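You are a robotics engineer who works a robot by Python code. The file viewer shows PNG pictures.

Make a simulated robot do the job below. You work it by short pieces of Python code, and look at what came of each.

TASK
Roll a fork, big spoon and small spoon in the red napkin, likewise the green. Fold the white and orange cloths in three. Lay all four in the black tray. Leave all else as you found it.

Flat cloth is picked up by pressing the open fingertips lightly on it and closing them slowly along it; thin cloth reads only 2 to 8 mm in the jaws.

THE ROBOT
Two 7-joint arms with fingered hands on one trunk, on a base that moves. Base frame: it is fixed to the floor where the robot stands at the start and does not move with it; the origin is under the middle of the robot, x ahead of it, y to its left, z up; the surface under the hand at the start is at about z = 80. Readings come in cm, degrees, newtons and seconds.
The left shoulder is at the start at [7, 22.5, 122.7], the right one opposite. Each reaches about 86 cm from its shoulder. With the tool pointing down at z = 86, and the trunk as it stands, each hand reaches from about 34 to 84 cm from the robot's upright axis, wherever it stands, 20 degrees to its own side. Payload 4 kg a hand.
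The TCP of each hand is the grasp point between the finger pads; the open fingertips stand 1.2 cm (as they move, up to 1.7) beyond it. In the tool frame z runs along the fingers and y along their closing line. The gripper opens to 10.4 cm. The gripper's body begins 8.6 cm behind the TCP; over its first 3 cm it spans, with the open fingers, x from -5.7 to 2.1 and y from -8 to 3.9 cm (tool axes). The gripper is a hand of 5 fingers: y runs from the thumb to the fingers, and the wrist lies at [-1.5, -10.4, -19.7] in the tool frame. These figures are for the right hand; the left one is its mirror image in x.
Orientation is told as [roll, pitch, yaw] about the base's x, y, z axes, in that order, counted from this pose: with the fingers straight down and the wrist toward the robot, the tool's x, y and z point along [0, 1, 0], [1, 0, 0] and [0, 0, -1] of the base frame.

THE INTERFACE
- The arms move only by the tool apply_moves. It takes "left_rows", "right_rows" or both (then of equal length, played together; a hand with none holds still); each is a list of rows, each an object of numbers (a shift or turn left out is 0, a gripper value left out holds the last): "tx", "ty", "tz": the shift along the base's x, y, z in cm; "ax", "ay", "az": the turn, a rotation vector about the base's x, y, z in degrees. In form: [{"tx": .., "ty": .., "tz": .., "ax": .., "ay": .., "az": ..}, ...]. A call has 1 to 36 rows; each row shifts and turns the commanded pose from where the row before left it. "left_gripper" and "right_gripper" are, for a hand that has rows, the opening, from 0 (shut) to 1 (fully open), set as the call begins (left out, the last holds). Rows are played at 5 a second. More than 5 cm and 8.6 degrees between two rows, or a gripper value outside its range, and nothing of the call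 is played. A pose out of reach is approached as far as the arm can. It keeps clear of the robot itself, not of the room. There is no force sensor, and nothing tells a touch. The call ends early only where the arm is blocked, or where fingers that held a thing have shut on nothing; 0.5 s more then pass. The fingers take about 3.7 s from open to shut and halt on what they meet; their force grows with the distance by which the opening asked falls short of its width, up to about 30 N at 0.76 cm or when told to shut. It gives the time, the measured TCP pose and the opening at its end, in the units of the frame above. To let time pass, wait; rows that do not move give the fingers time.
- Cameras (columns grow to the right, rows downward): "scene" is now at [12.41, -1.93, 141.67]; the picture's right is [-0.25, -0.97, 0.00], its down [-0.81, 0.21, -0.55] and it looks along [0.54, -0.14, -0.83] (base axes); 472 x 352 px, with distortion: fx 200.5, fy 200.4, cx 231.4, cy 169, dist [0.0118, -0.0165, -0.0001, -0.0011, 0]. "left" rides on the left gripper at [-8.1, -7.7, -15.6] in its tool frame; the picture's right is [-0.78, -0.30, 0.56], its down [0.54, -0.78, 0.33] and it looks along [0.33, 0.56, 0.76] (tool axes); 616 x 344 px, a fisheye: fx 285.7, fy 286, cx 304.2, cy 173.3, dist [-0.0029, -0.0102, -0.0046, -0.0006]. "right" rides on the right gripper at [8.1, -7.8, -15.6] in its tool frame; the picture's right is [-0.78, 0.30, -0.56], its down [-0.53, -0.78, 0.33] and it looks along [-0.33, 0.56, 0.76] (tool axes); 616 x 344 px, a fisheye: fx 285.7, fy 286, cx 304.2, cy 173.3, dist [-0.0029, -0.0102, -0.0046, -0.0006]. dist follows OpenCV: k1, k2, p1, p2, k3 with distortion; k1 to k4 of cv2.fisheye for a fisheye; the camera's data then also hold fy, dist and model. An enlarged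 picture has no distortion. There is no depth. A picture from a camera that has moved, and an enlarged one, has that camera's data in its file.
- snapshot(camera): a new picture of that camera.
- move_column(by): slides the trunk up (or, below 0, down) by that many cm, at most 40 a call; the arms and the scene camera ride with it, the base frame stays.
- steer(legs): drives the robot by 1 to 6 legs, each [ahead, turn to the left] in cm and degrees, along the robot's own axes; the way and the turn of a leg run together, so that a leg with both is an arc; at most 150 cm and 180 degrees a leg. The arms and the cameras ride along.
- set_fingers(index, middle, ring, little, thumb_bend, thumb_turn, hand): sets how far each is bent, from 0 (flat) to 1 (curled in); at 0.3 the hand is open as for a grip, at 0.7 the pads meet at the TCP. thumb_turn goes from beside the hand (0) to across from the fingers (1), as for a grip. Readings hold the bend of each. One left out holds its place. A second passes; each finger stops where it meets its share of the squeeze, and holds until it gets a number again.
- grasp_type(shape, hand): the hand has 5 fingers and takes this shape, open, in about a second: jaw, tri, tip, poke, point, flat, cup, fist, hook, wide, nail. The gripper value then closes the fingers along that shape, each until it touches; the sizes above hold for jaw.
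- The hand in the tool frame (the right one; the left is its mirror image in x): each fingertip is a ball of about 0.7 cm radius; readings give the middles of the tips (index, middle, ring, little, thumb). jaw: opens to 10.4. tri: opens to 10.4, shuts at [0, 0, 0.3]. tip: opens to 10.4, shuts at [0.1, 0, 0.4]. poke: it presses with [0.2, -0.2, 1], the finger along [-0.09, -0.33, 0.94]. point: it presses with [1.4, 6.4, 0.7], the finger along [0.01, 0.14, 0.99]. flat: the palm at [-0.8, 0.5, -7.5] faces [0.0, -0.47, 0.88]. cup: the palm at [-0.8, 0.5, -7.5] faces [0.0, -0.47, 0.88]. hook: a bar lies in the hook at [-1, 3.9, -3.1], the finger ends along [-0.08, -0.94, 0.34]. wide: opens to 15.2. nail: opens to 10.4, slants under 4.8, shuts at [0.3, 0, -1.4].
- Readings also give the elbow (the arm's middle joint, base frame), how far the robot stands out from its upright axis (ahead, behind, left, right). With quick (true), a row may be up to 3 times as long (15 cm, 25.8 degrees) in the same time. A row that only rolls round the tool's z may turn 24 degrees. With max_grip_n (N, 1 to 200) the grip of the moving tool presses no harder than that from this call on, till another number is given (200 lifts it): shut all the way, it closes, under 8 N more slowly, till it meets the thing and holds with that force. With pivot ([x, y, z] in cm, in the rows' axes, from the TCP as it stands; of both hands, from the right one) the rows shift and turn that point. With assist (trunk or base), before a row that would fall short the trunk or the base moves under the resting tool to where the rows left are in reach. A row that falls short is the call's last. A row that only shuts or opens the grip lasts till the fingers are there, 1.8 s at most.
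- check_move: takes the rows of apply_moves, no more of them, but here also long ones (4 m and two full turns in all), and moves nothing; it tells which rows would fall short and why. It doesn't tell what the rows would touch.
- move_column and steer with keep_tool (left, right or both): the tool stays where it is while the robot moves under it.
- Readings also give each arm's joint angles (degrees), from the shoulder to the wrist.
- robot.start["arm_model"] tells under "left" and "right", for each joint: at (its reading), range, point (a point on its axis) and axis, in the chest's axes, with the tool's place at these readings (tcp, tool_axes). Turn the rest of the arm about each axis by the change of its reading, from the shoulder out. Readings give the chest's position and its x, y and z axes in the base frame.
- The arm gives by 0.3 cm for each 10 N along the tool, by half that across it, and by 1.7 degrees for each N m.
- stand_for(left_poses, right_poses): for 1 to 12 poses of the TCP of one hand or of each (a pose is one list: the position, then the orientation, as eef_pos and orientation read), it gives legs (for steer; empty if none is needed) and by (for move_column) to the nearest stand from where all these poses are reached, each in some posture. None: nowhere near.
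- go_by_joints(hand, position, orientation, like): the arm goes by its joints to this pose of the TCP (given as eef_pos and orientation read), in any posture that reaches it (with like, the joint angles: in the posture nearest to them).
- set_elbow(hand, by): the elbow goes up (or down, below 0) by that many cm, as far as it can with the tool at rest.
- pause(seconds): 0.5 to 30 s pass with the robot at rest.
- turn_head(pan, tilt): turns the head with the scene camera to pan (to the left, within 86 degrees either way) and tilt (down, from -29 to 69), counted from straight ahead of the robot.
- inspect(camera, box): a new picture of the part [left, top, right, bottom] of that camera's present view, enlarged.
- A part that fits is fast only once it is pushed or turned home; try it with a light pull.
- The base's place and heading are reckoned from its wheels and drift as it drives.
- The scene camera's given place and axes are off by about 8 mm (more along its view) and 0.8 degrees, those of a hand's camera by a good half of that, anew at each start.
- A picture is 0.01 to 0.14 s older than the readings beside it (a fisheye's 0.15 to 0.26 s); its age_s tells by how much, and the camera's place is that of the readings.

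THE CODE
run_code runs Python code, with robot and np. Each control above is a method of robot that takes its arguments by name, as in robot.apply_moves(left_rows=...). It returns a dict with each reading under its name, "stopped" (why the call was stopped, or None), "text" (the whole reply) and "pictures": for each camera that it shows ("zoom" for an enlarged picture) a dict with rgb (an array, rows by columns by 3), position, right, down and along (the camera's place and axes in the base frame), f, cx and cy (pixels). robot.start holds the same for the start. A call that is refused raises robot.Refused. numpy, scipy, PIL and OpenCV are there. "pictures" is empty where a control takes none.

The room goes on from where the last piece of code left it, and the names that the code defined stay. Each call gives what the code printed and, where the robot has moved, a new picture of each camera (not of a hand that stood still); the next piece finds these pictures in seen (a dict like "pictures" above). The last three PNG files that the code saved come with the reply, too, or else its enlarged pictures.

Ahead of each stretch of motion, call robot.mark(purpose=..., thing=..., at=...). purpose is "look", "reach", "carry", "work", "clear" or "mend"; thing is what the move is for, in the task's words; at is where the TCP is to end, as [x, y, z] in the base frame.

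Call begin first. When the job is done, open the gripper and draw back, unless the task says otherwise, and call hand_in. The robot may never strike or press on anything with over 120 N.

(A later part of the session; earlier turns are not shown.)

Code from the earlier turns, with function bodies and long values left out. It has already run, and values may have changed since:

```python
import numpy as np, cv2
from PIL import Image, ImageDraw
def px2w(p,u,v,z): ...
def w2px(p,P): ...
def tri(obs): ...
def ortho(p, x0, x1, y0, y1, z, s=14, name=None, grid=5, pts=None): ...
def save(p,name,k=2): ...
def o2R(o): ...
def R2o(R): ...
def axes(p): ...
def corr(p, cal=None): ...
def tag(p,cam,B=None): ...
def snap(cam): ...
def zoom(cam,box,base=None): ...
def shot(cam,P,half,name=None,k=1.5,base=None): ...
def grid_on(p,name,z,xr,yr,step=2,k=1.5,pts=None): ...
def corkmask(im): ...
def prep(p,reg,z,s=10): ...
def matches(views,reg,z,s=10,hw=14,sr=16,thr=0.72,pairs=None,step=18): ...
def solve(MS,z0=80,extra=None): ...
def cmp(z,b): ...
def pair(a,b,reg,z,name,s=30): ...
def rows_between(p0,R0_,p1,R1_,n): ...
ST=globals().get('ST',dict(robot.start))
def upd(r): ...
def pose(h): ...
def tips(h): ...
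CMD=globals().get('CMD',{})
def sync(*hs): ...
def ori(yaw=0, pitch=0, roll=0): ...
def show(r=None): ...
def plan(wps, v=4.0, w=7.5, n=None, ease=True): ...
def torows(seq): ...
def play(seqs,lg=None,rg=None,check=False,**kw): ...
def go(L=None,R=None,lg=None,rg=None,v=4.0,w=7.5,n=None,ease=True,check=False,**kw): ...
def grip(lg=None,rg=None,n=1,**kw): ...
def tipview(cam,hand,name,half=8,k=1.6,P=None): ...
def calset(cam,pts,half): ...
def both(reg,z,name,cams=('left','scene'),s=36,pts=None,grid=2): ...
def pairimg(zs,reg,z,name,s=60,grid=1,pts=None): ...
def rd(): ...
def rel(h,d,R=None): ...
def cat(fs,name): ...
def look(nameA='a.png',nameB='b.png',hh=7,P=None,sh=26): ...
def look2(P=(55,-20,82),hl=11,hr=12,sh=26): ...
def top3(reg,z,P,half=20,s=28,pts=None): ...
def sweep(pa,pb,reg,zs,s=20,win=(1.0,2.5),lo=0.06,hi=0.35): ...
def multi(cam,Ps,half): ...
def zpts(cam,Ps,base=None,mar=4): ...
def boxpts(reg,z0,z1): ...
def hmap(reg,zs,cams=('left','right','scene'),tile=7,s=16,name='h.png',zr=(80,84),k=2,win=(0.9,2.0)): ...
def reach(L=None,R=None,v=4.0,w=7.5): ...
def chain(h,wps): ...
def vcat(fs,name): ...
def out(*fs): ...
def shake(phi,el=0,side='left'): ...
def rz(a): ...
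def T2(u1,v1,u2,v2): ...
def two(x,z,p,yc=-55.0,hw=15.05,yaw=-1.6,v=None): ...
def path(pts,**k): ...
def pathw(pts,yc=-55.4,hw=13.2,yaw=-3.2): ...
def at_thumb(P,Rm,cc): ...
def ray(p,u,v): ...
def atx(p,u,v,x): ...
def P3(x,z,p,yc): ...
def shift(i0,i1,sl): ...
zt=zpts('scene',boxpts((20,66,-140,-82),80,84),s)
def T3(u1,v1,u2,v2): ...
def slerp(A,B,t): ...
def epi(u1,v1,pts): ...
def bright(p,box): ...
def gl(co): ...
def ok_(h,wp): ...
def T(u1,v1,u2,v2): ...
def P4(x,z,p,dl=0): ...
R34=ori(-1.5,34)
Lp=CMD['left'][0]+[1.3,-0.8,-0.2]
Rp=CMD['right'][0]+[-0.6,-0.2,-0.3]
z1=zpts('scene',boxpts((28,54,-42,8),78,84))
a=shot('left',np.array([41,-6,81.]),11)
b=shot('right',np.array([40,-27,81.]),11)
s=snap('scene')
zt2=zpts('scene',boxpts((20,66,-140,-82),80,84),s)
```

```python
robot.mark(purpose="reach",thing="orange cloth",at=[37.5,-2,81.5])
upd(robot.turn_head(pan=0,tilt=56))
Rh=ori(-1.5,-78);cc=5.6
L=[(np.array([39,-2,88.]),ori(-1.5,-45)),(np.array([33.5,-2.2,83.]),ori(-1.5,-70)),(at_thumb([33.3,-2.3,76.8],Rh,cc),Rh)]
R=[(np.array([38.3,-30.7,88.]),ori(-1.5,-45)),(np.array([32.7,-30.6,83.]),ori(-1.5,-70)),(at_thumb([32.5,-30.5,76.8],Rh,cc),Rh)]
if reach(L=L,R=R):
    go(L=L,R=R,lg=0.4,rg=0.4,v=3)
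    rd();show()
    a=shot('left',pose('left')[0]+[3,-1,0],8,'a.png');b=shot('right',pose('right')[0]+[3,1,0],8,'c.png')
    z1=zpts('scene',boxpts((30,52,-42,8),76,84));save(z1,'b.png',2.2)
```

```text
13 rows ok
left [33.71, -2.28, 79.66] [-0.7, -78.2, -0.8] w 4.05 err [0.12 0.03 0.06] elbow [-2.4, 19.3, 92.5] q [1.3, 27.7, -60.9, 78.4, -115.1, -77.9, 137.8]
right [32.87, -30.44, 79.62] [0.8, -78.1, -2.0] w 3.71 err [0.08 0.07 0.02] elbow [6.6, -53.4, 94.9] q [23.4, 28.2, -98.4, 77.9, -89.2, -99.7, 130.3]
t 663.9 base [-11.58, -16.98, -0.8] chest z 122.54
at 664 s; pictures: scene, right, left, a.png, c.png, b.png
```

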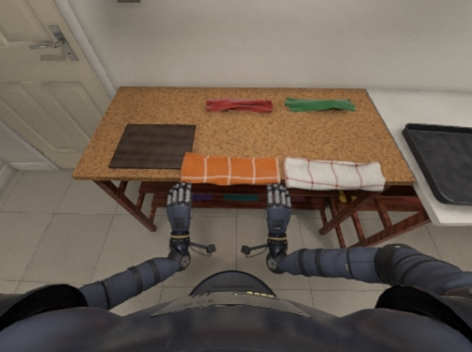

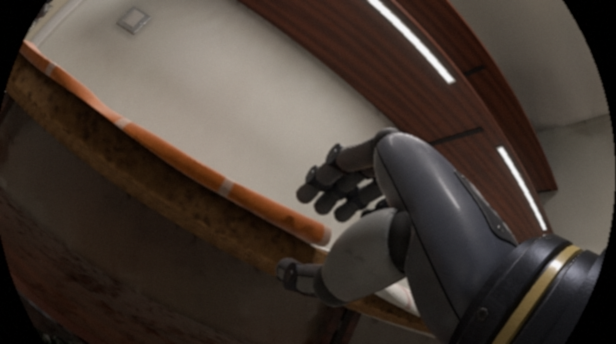

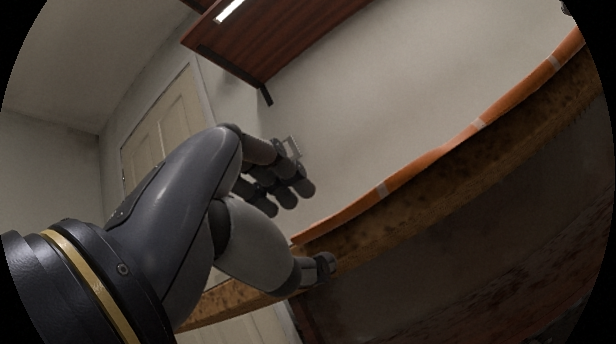

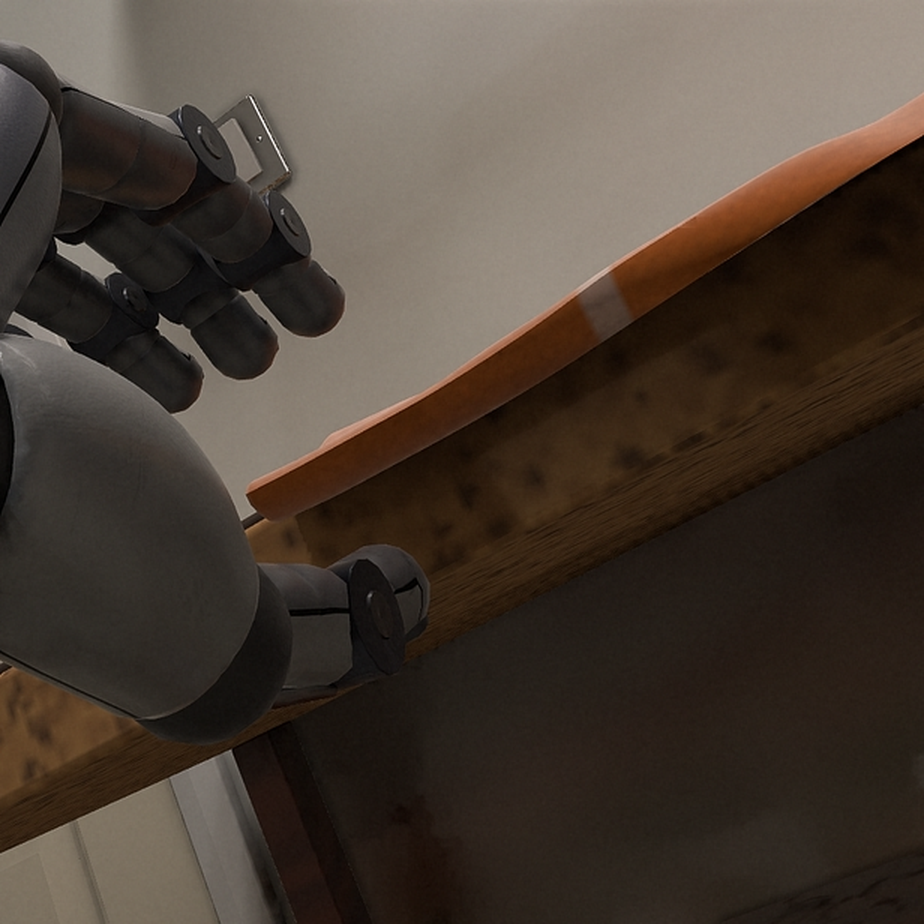

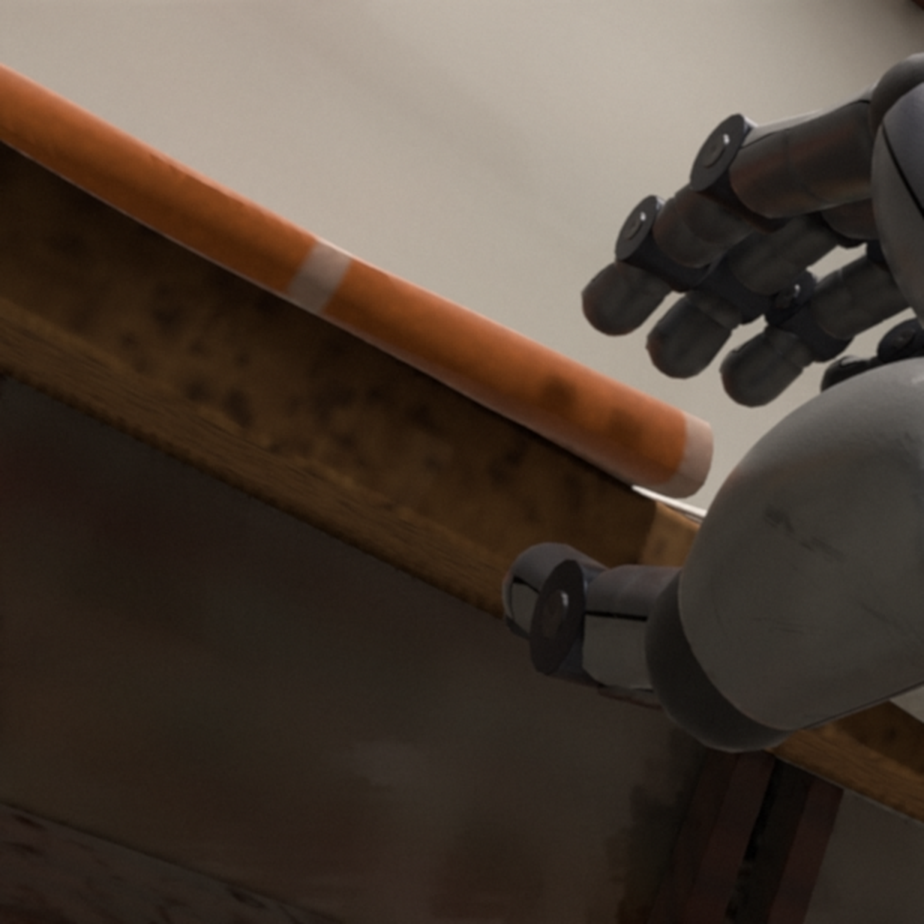

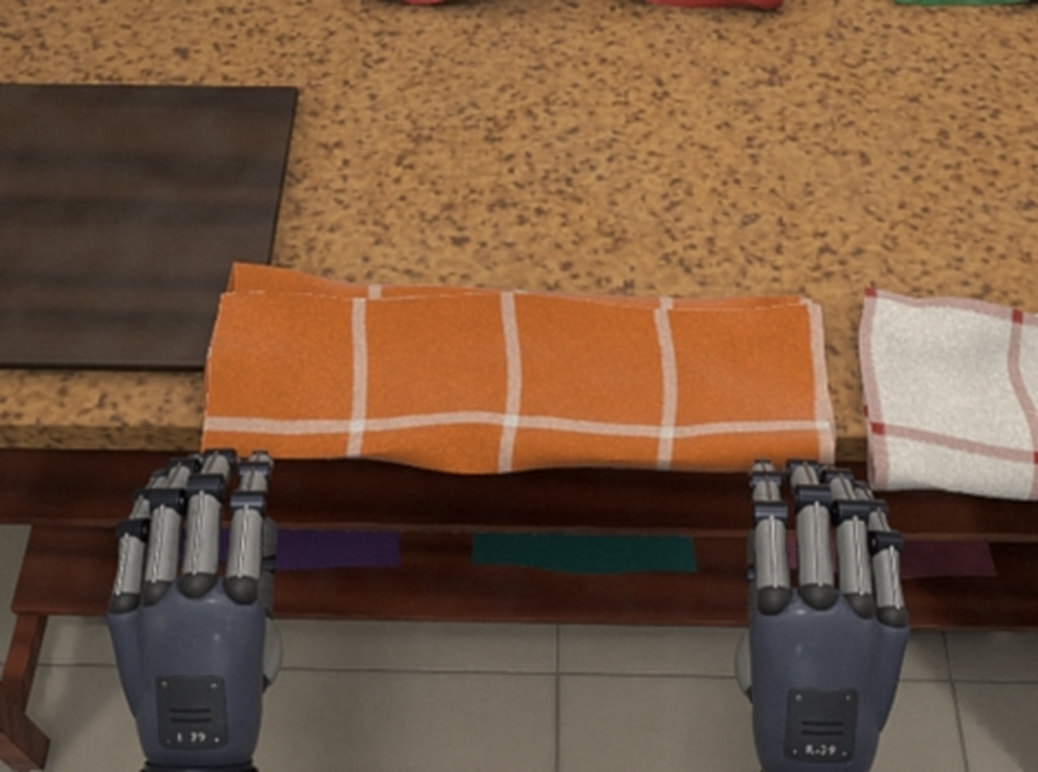

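```python
offL=np.array([33.3,-2.3,76.8])-tips('left')[4];offR=np.array([32.5,-30.5,76.8])-tips('right')[4];print(offL,offR)
Lt=[(37.2,78.0),(37.25,80.0),(37.5,80.75),(38.05,81.1),(38.6,81.15)]
Rt=[(36.5,78.0),(36.55,80.0),(36.8,80.75),(37.2,81.1),(37.6,81.15)]
Lh=[(at_thumb(np.array([x,-2.3,z])+offL,Rh,cc),Rh) for x,z in Lt];Rr=[(at_thumb(np.array([x,-30.5,z])+offR,Rh,cc),Rh) for x,z in Rt]
Lh[0]+=(1.5,);Rr[0]+=(1.5,)
go(L=Lh,R=Rr,v=0.7)
rd();show();print(tips('left')[4].round(2),tips('right')[4].round(2))
a=shot('left',pose('left')[0]+[0,-1,-1],6);b=shot('right',pose('right')[0]+[0,1,-1],6);cat([Image.fromarray(a['rgb']),Image.fromarray(b['rgb'])],'c.png')
z1=zpts('scene',boxpts((30,52,-42,8),76,84));save(z1,'b.png',2.2)
```

```text
[-0.15890595  0.02064894 -0.00080441] [-0.01685232 -0.09597481  0.12015179]
left [38.86, -2.25, 84.0] [-0.6, -78.1, -0.8] w 4.05 err [0.13 0.04 0.05] elbow [-0.1, 20.2, 93.2] q [5.8, 29.4, -58.0, 84.4, -110.3, -70.2, 133.7]
right [37.26, -30.49, 83.83] [-0.1, -76.7, -1.0] w 4.15 err [-0.61  0.11 -0.24] elbow [8.9, -55.3, 97.0] q [29.2, 31.8, -96.5, 86.0, -84.9, -93.4, 126.0]
t 667.0 base [-11.59, -16.98, -0.8] chest z 122.53
[38.6  -2.29 81.14] [ 36.82 -30.56  80.64]
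at 667 s; pictures: scene, right, left, c.png, b.png
```

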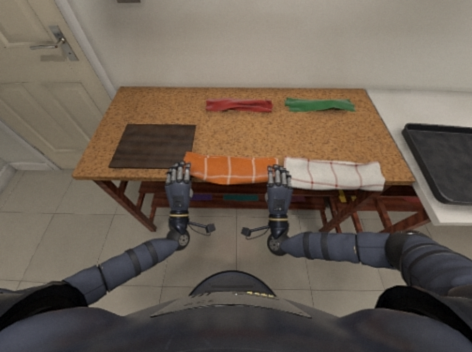

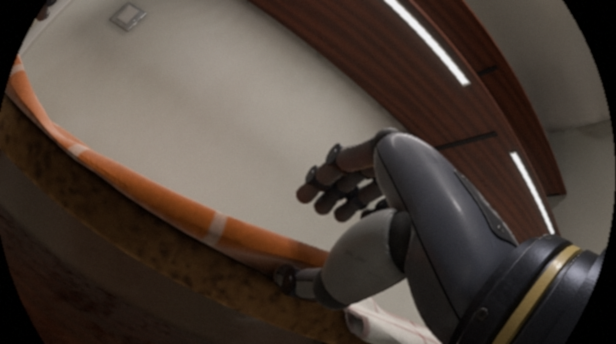

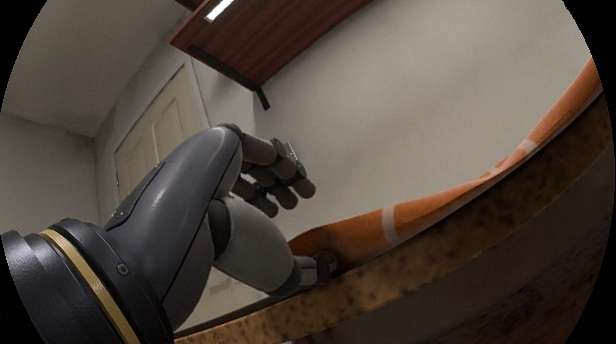

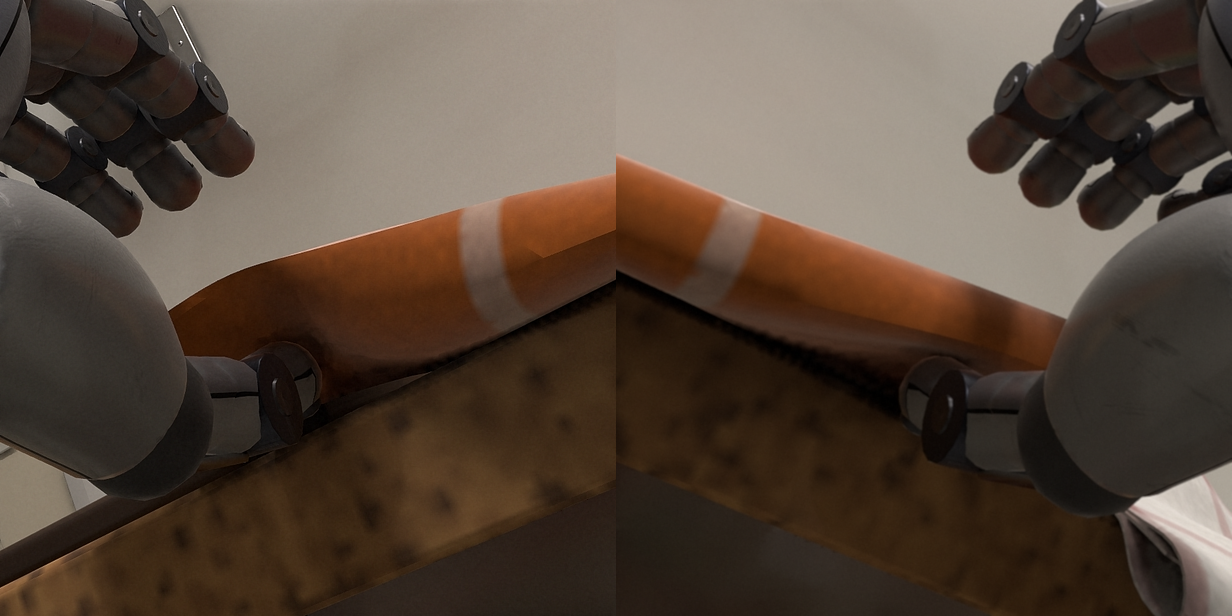

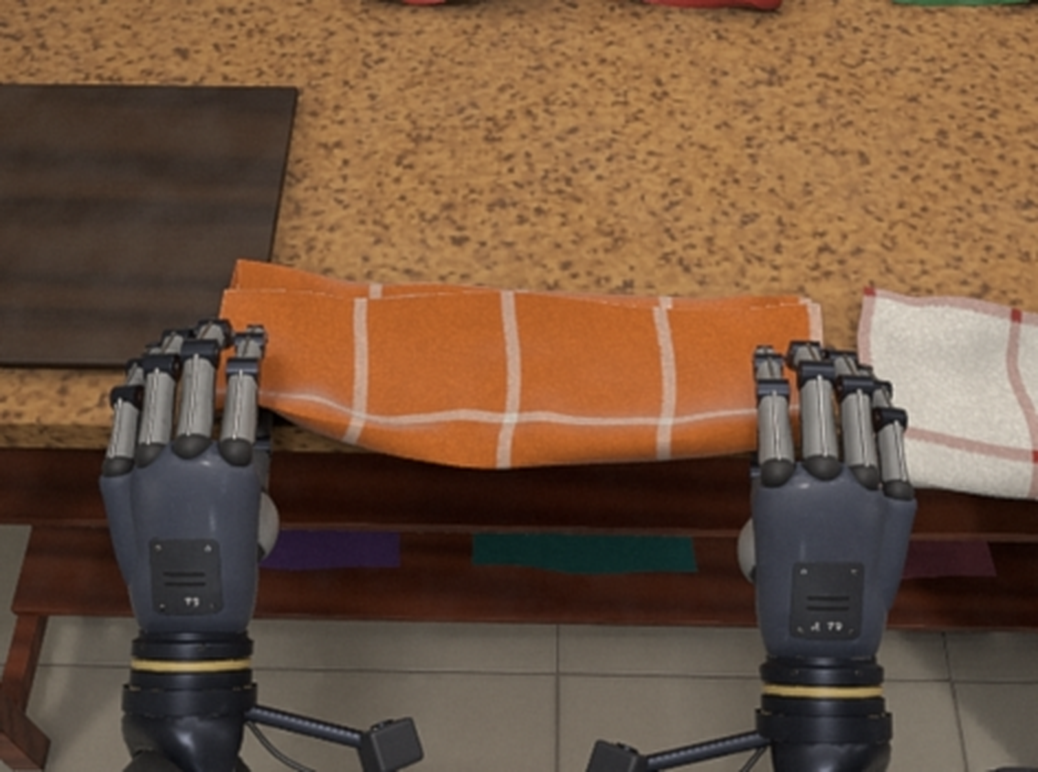

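```python
Lp=CMD['left'][0]+[-0.5,0,0.1];Rp=CMD['right'][0]+[-0.85,0,0.1]
go(L=[(Lp,Rh)],R=[(Rp,Rh)],n=2)
show()
d=np.array([-0.35,0,-1.85])
go(L=[(Lp+d,Rh)],R=[(Rp+d,Rh)],lg=0,rg=0,n=7,ease=False,max_grip_n=14)
rd();show();print(ST['left_fingertips'],ST['right_fingertips'])
a=shot('left',pose('left')[0]+[0,-1,0],6);b=shot('right',pose('right')[0]+[0,1,0],6);cat([Image.fromarray(a['rgb']),Image.fromarray(b['rgb'])],'c.png')
z1=zpts('scene',boxpts((30,52,-42,8),76,84));save(z1,'b.png',2.2)
```

```text
left [38.35, -2.25, 84.16] [-0.7, -78.1, -0.7] w 4.05 err [0.12 0.04 0.11] elbow [-0.5, 20.5, 93.3] q [5.0, 29.9, -58.1, 85.7, -110.3, -70.4, 133.0]
right [37.09, -30.53, 84.14] [0.5, -77.9, -1.8] w 4.03 err [ 0.07  0.07 -0.03] elbow [8.8, -55.2, 96.9] q [28.9, 31.7, -96.3, 85.9, -86.0, -94.4, 126.0]
t 668.6 base [-11.59, -16.98, -0.8] chest z 122.53
left [37.99, -2.19, 82.29] [-0.7, -78.0, -0.7] w 0.0 err [0.11 0.1  0.09] elbow [-0.4, 19.7, 92.9] q [5.2, 28.4, -59.0, 81.3, -111.7, -72.4, 135.7]
right [36.76, -30.55, 82.37] [0.5, -77.9, -1.8] w 0.0 err [0.09 0.05 0.05] elbow [8.4, -54.4, 96.21] q [27.5, 30.0, -96.4, 81.7, -86.6, -95.1, 128.4]
t 670.5 base [-11.58, -16.98, -0.8] chest z 122.53
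[[-0.64, 1.0, 0.49], [1.08, 0.51, 0.47], [2.83, -0.02, -0.03], [4.29, 0.37, -1.24], [-0.04, -0.76, 0.43]] [[0.7, 0.28, 0.42], [-1.14, 0.15, 0.56], [-2.74, 0.0, 0.09], [-4.31, 0.38, -1.28], [0.03, -1.11, 0.43]]
at 671 s; pictures: scene, right, left, c.png, b.png
```

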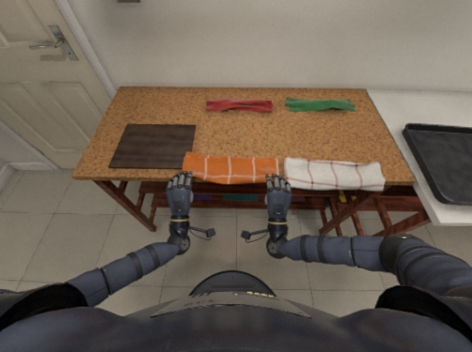

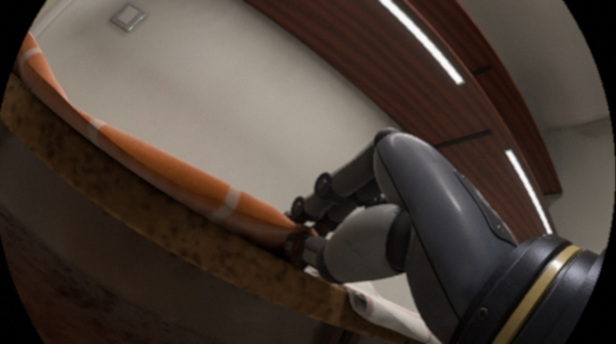

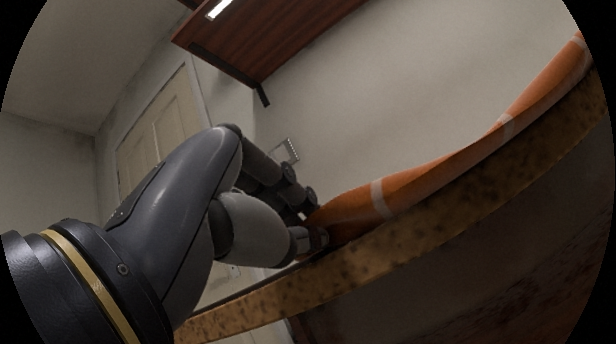

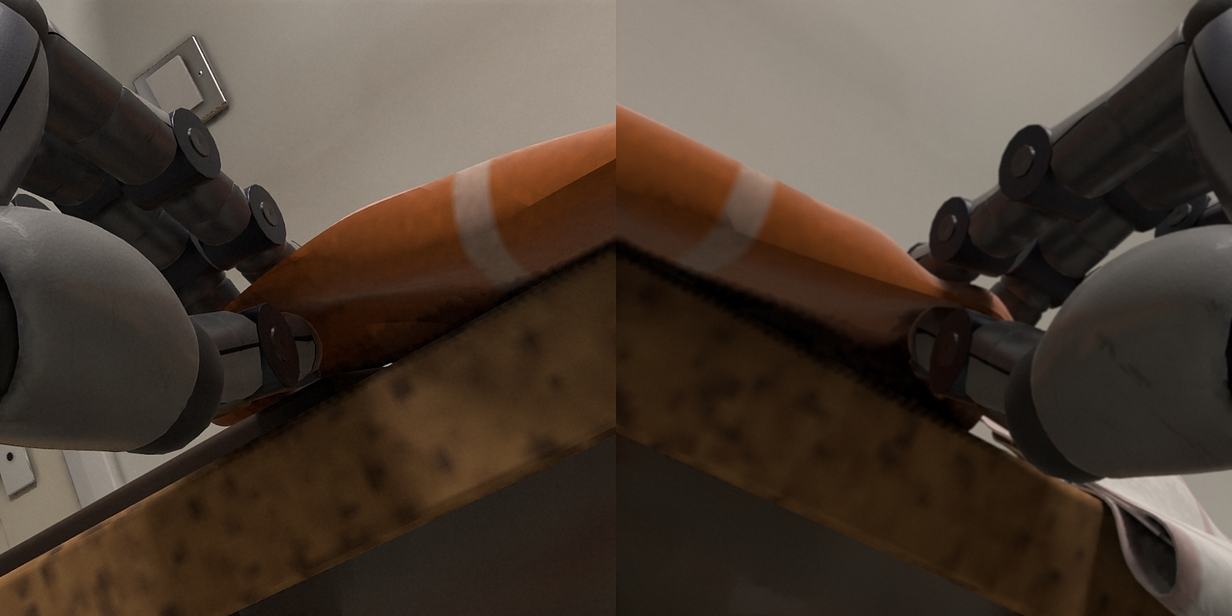

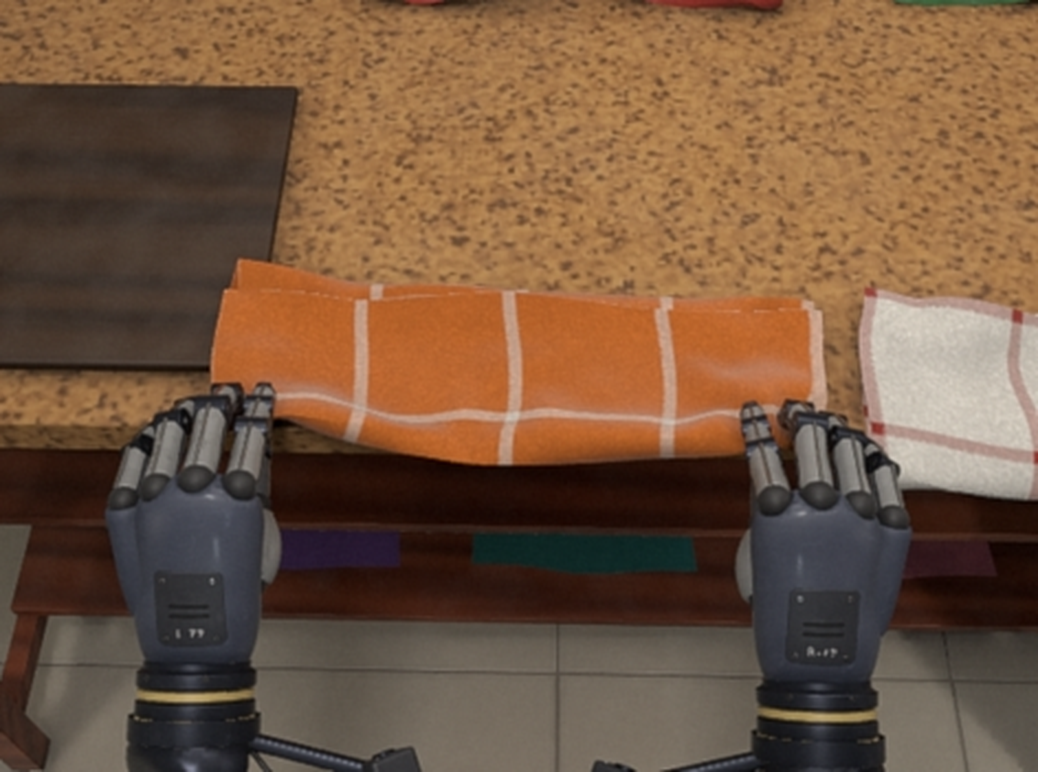

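```python
L,R=path([(39.5,86.5,-62),(43.5,90.5,-45),(45,98,-30)],yc=-16.45,hw=14.35,yaw=-2.0)
robot.mark(purpose="carry",thing="orange cloth",at=list(L[-1][0]))
go(L=L,R=R,v=1.6,w=6)
upd(robot.pause(seconds=0.8));show();print(ST['left_fingertips'],ST['right_fingertips'])
a=shot('left',pose('left')[0]+[0,-5,-5],11);b=shot('right',pose('right')[0]+[0,5,-5],11);cat([Image.fromarray(a['rgb']),Image.fromarray(b['rgb'])],'c.png')
shot('scene',np.array([45,-16.5,92.]),22,'b.png',2.2)
```

```text
left [45.66, -2.07, 98.07] [-0.2, -30.2, -1.6] w 0.0 err [0.16 0.04 0.07] elbow [10.5, 24.5, 99.8] q [29.5, 37.8, -44.0, 123.3, -4.0, -71.4, 56.2]
right [44.54, -30.74, 98.01] [-0.1, -30.1, -1.9] w 0.0 err [0.04 0.05 0.01] elbow [15.8, -61.0, 108.5] q [55.3, 43.6, -76.2, 123.4, -2.4, -79.7, 80.8]
t 675.3 base [-11.58, -16.98, -0.8] chest z 122.48
[[-0.55, 0.71, 0.52], [1.0, 0.4, 0.64], [2.78, -0.13, -0.02], [4.31, 0.16, -1.2], [-0.01, -0.88, 0.41]] [[0.89, 0.33, 0.38], [-1.16, 0.07, 0.5], [-2.75, -0.1, 0.17], [-4.26, 0.12, -1.24], [0.12, -0.95, 0.24]]
at 675 s; pictures: scene, right, left, c.png, b.png
```

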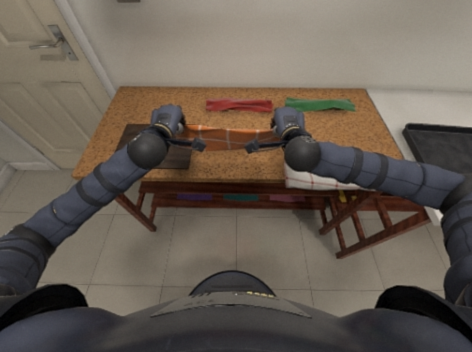

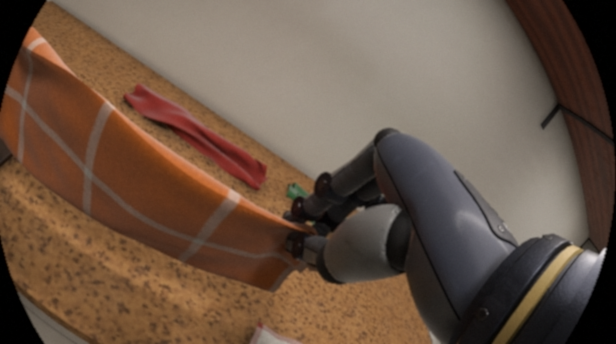

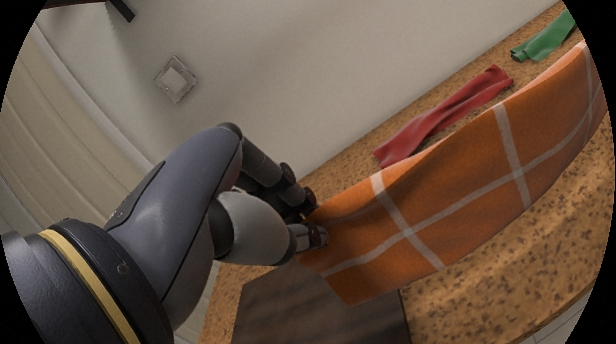

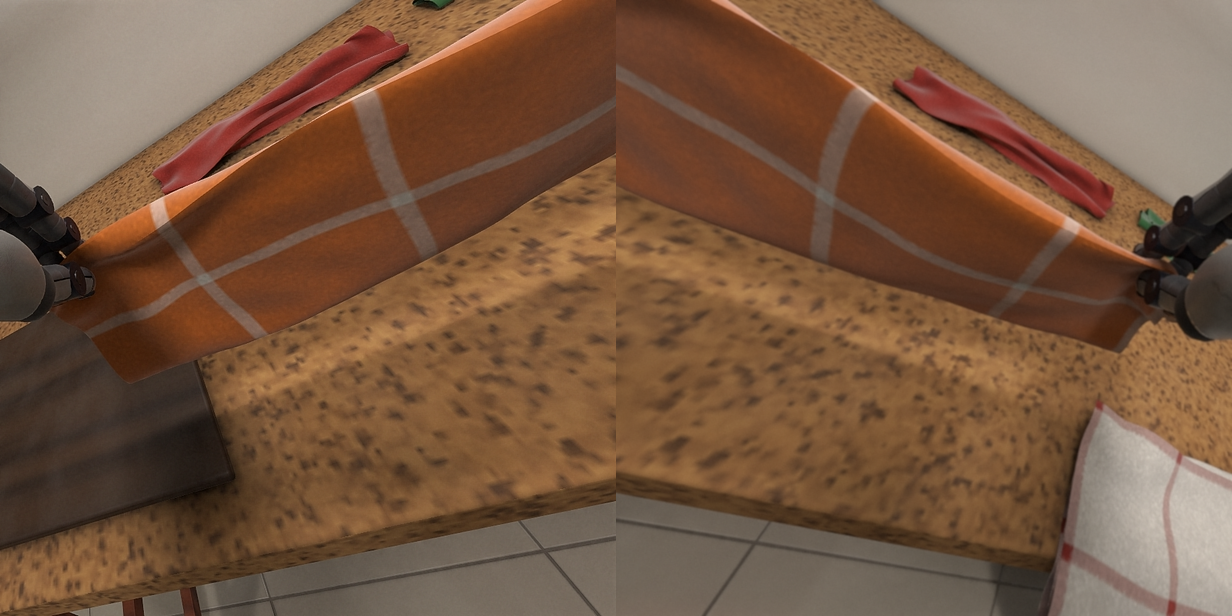

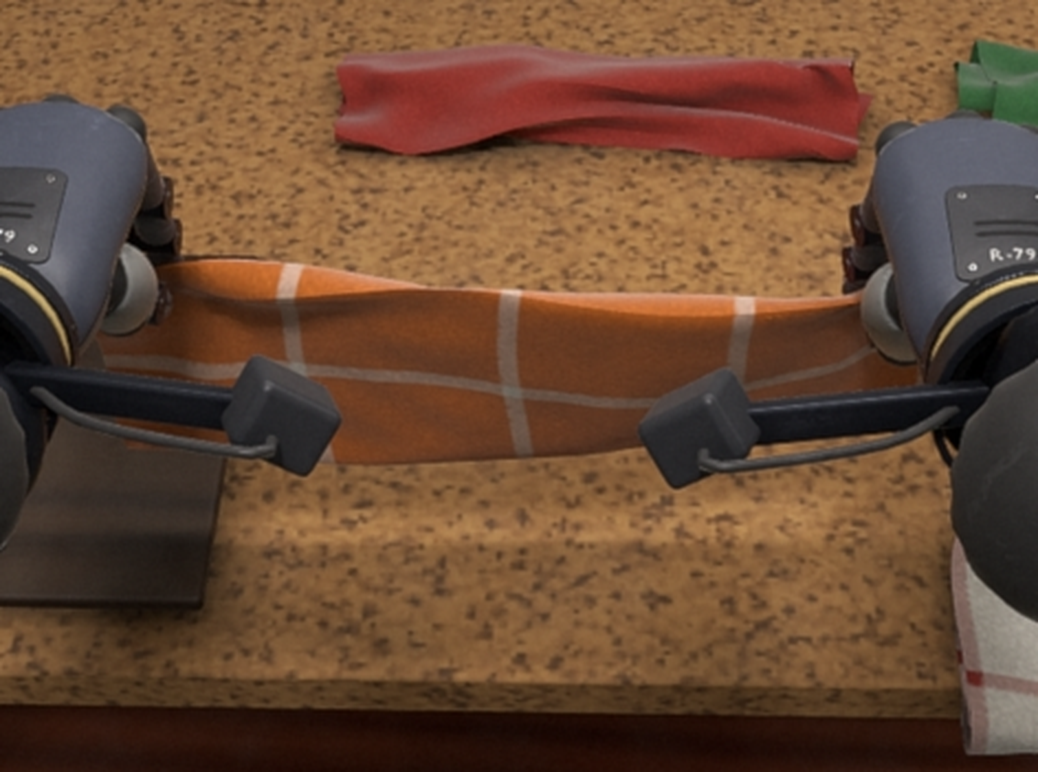

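```python
robot.mark(purpose="carry",thing="orange cloth",at=[45,-95,98])
upd(robot.steer(legs=[[0,-90.4],[87.3,0],[0,85.9]]));sync();show();print(ST['left_fingertips'],ST['right_fingertips'])
s=snap('scene');zt=zpts('scene',boxpts((20,66,-138,-82),80,84),s);save(zt,'b.png',2.2)
ortho(zt,18,68,-140,-80,83.2,s=17,name='a.png',grid=2)
a=shot('left',np.array([52,-98,81.]),16);b=shot('right',np.array([50,-122,81.]),16);cat([Image.fromarray(a['rgb']),Image.fromarray(b['rgb'])],'c.png')
```

```text
left [45.84, -95.69, 98.11] [-0.2, -30.1, -8.4] w 0.0 err [0. 0. 0.] elbow [14.01, -65.2, 99.7] q [29.5, 37.7, -43.9, 123.3, -3.9, -71.5, 56.0]
right [41.39, -124.01, 98.07] [-0.1, -30.1, -8.6] w 0.0 err [0. 0. 0.] elbow [9.3, -150.7, 108.4] q [55.1, 43.5, -75.9, 123.4, -2.3, -79.8, 80.6]
t 687.6 base [-12.87, -103.66, -7.5] chest z 122.48
[[-0.55, 0.71, 0.52], [1.0, 0.4, 0.64], [2.78, -0.13, -0.02], [4.31, 0.16, -1.2], [-0.01, -0.88, 0.41]] [[0.89, 0.33, 0.38], [-1.16, 0.07, 0.5], [-2.84, 0.01, 0.08], [-4.26, 0.12, -1.24], [-0.01, -0.78, 0.31]]
at 688 s; pictures: scene, right, left, b.png, a.png, c.png
```

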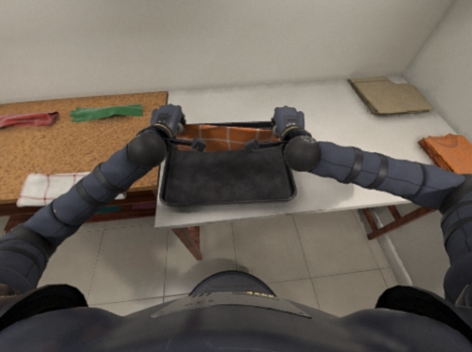

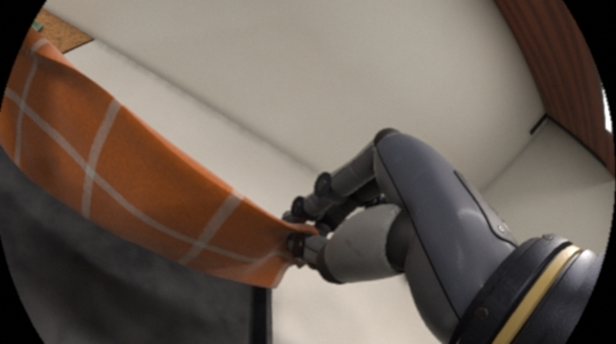

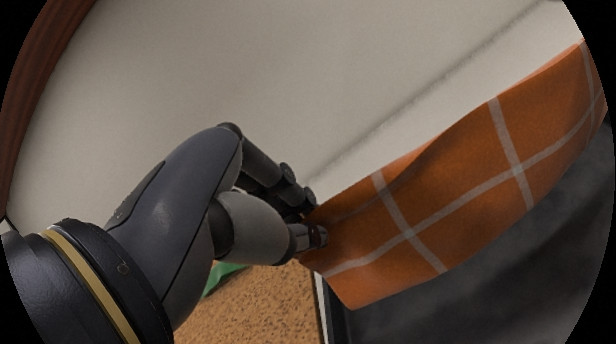

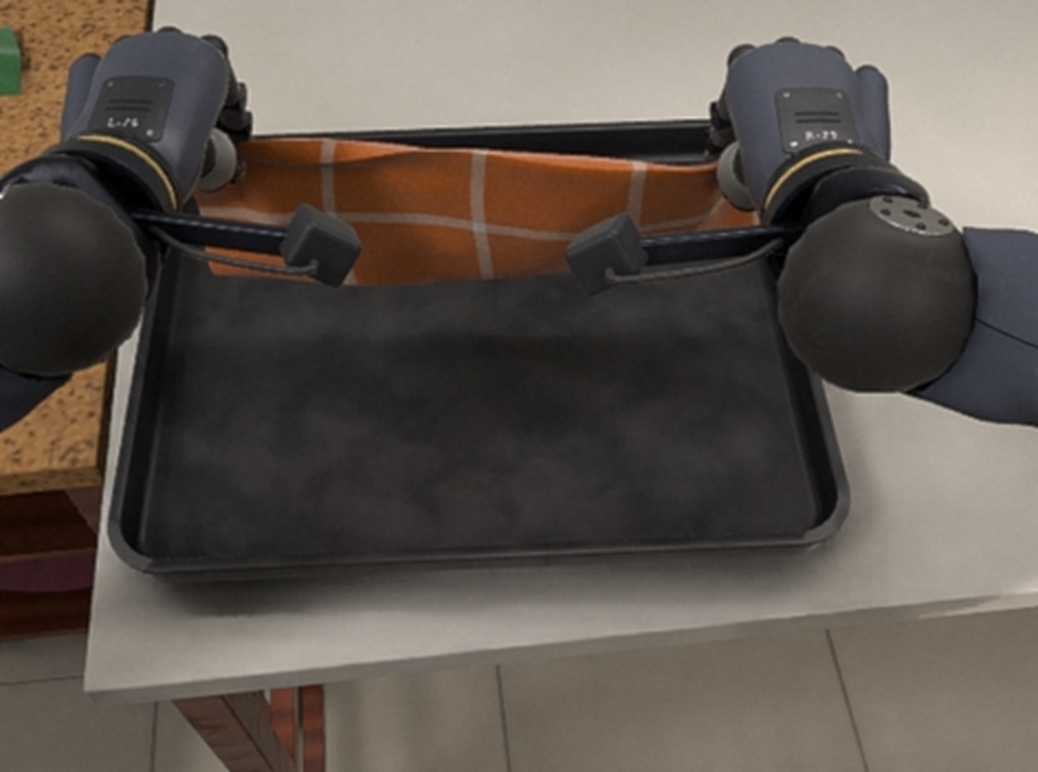

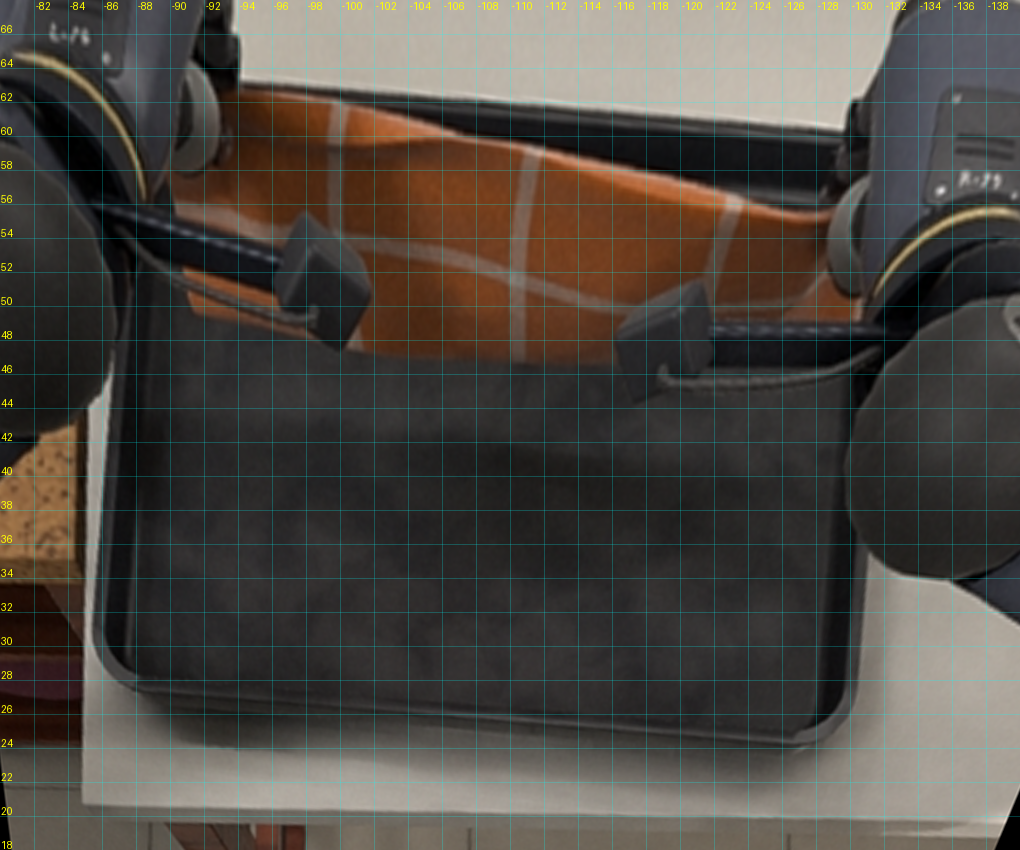

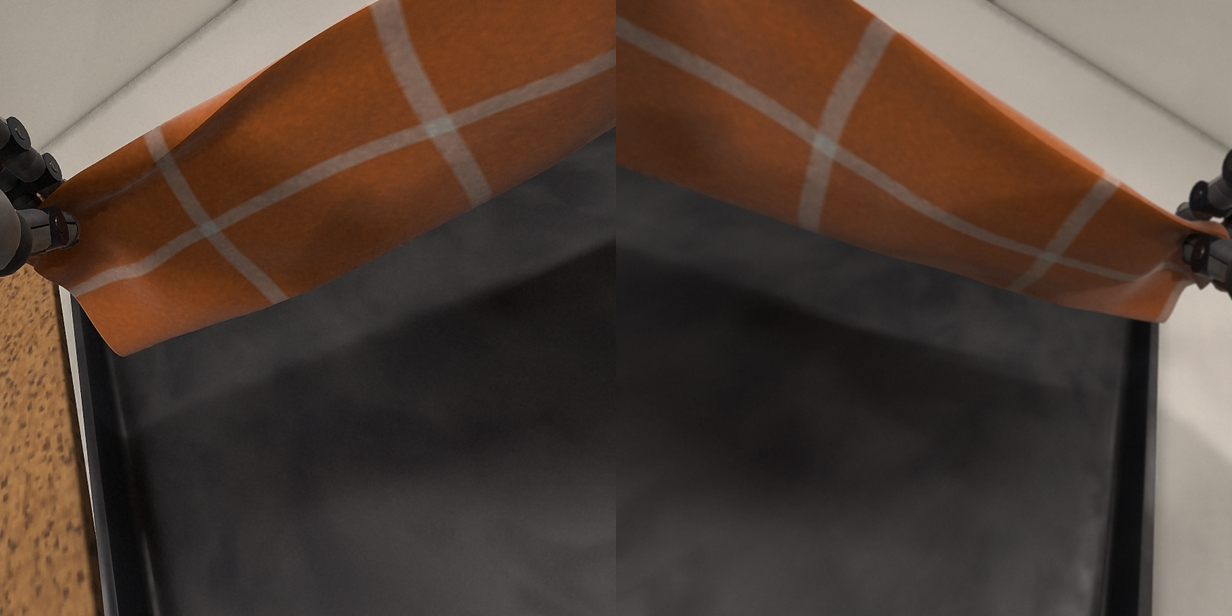

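```python
TC=np.array([43.7,-109.2,0]);TY=-5.0
def tr(u,z,p,hw=14.35,v0=0.2):
    c=TC+rz(TY)@np.array([u,v0,0]);return two(c[0],z,p,yc=c[1],hw=hw,yaw=TY)
w_=[tr(12,97.5,-30),tr(15.2,93.5,-30),tr(14.6,90.6,-32),tr(11.6,88.6,-35),tr(8.2,85.7,-38),tr(6.0,82.9,-40)]
L=[x[0] for x in w_];R=[x[1] for x in w_];L[0]+=(3,);R[0]+=(3,)
if reach(L=L,R=R,v=1.4):
    robot.mark(purpose="carry",thing="orange cloth",at=list(L[-1][0]))
    go(L=L,R=R,v=1.4,w=6)
    rd();show()
    zt=zpts('scene',boxpts((22,66,-135,-84),80,84));save(zt,'b.png',2.2)
    ortho(zt,22,66,-136,-82,80.9,s=18,name='a.png',grid=2)
    a=shot('left',pose('left')[0]+[2,-3,0],9);b=shot('right',pose('right')[0]+[2,3,0],9);cat([Image.fromarray(a['rgb']),Image.fromarray(b['rgb'])],'c.png')
```

```text
20 rows ok
left [50.94, -95.35, 82.88] [-0.1, -40.0, -5.2] w 0.0 err [-0.01 -0.12 -0.02] elbow [8.3, -70.3, 93.8] q [15.5, 26.1, -41.6, 93.8, -42.3, -42.1, 77.4]
right [48.41, -123.85, 82.91] [0.0, -39.9, -5.1] w 0.0 err [-0.03 -0.03  0.01] elbow [7.5, -145.3, 100.4] q [39.2, 32.6, -75.9, 90.1, -36.7, -53.5, 98.5]
t 692.6 base [-12.87, -103.66, -7.6] chest z 122.47
at 693 s; pictures: scene, right, left, b.png, a.png, c.png
```

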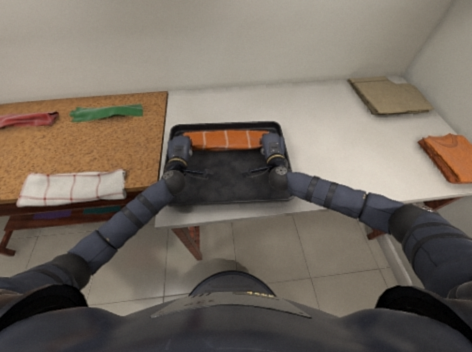

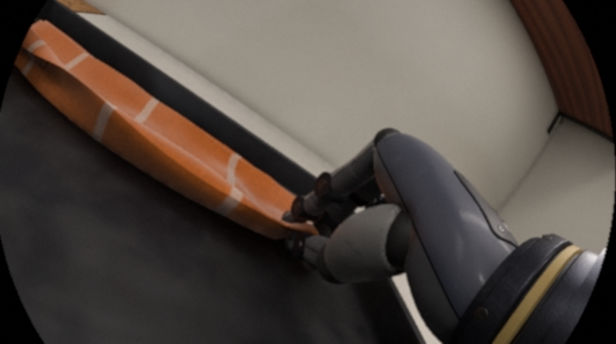

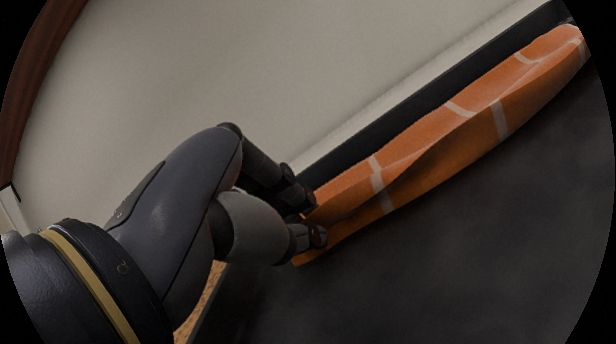

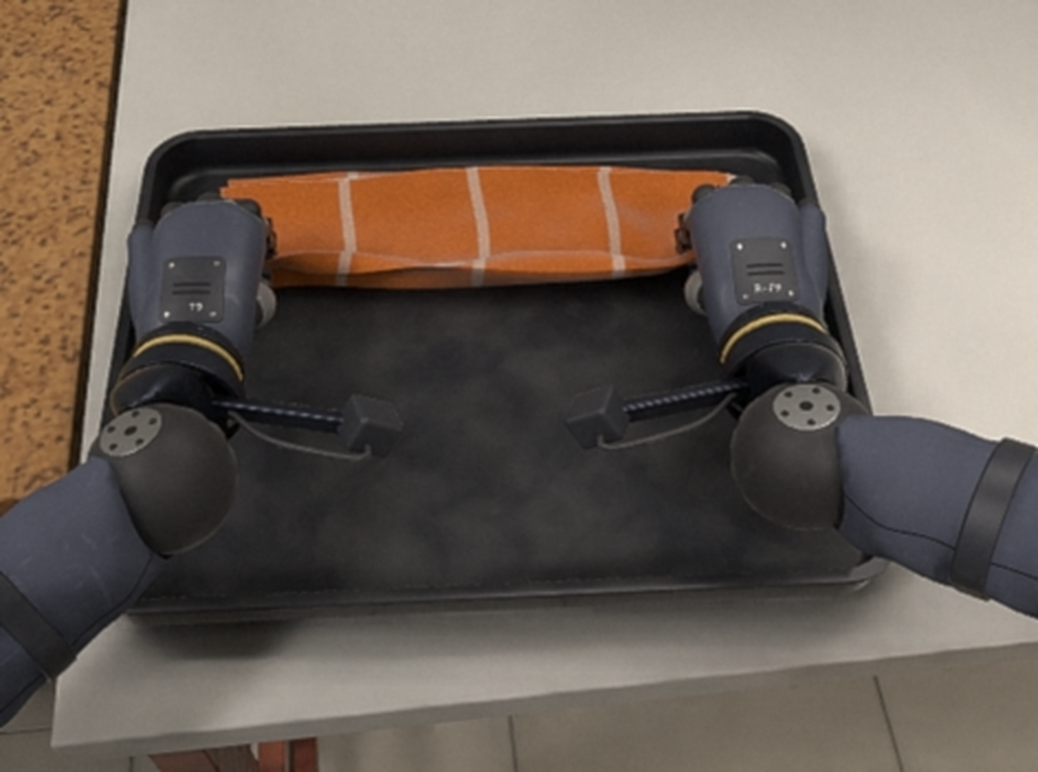

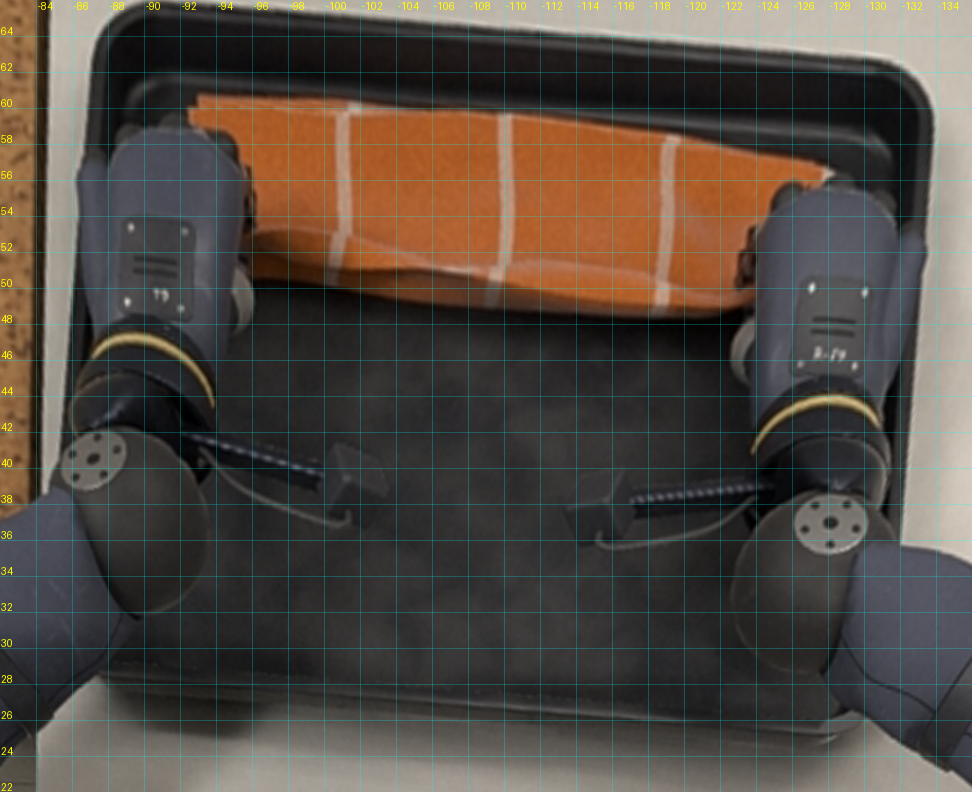

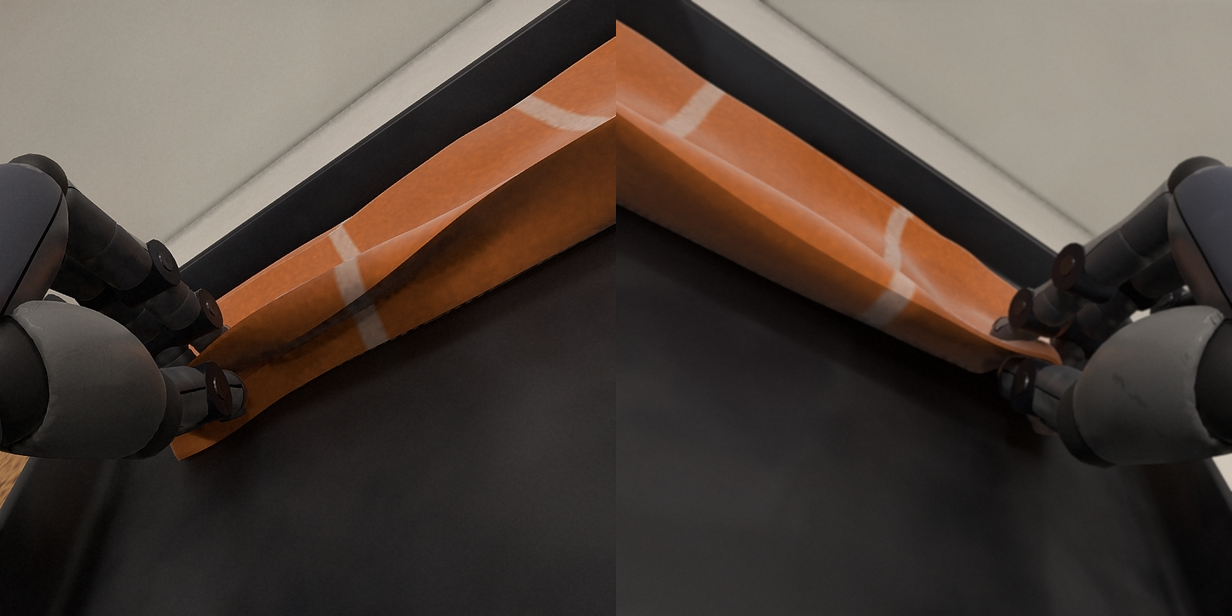

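```python
Rt_=ori(TY,-40);ub=rz(TY)@np.array([1.,0,0]);up=np.array([0,0,1.])
Lp=CMD['left'][0]-1.7*ub-0.2*up;Rp=CMD['right'][0]-0.7*ub-0.2*up
go(L=[(Lp,Rt_)],R=[(Rp,Rt_)],v=0.8)
robot.mark(purpose="clear",thing="orange cloth",at=list(Lp-5*ub+12*up))
go(L=[(Lp+0.35*up,Rt_)],R=[(Rp+0.35*up,Rt_)],lg=0.18,rg=0.18,n=3)
go(L=[(Lp-3.5*ub+0.7*up,Rt_,1.2),(Lp-6*ub+5*up,ori(TY,-35)),(Lp-6*ub+12*up,ori(TY,-25))],R=[(Rp-3.5*ub+0.7*up,Rt_,1.2),(Rp-6*ub+5*up,ori(TY,-35)),(Rp-6*ub+12*up,ori(TY,-25))],v=2.5)
rd();show()
zt=zpts('scene',boxpts((22,66,-135,-84),80,84));save(zt,'b.png',2.2)
ortho(zt,22,66,-136,-82,80.9,s=18,name='a.png',grid=2)
a=shot('left',np.array([55,-98,81.]),11);b=shot('right',np.array([53,-122,81.]),11);cat([Image.fromarray(a['rgb']),Image.fromarray(b['rgb'])],'c.png')
```

```text
left [43.19, -94.63, 94.7] [-0.1, -25.0, -5.0] w 2.04 err [-0.08 -0.07  0.  ] elbow [11.0, -66.5, 96.9] q [21.4, 34.0, -39.0, 125.0, -6.2, -75.9, 52.7]
right [41.73, -123.29, 94.76] [-0.2, -24.7, -5.1] w 1.99 err [-0.04 -0.05  0.06] elbow [8.4, -150.0, 106.3] q [49.8, 42.0, -70.9, 119.3, 1.6, -74.0, 74.3]
t 696.8 base [-12.87, -103.66, -7.6] chest z 122.46
at 697 s; pictures: scene, right, left, b.png, a.png, c.png
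```

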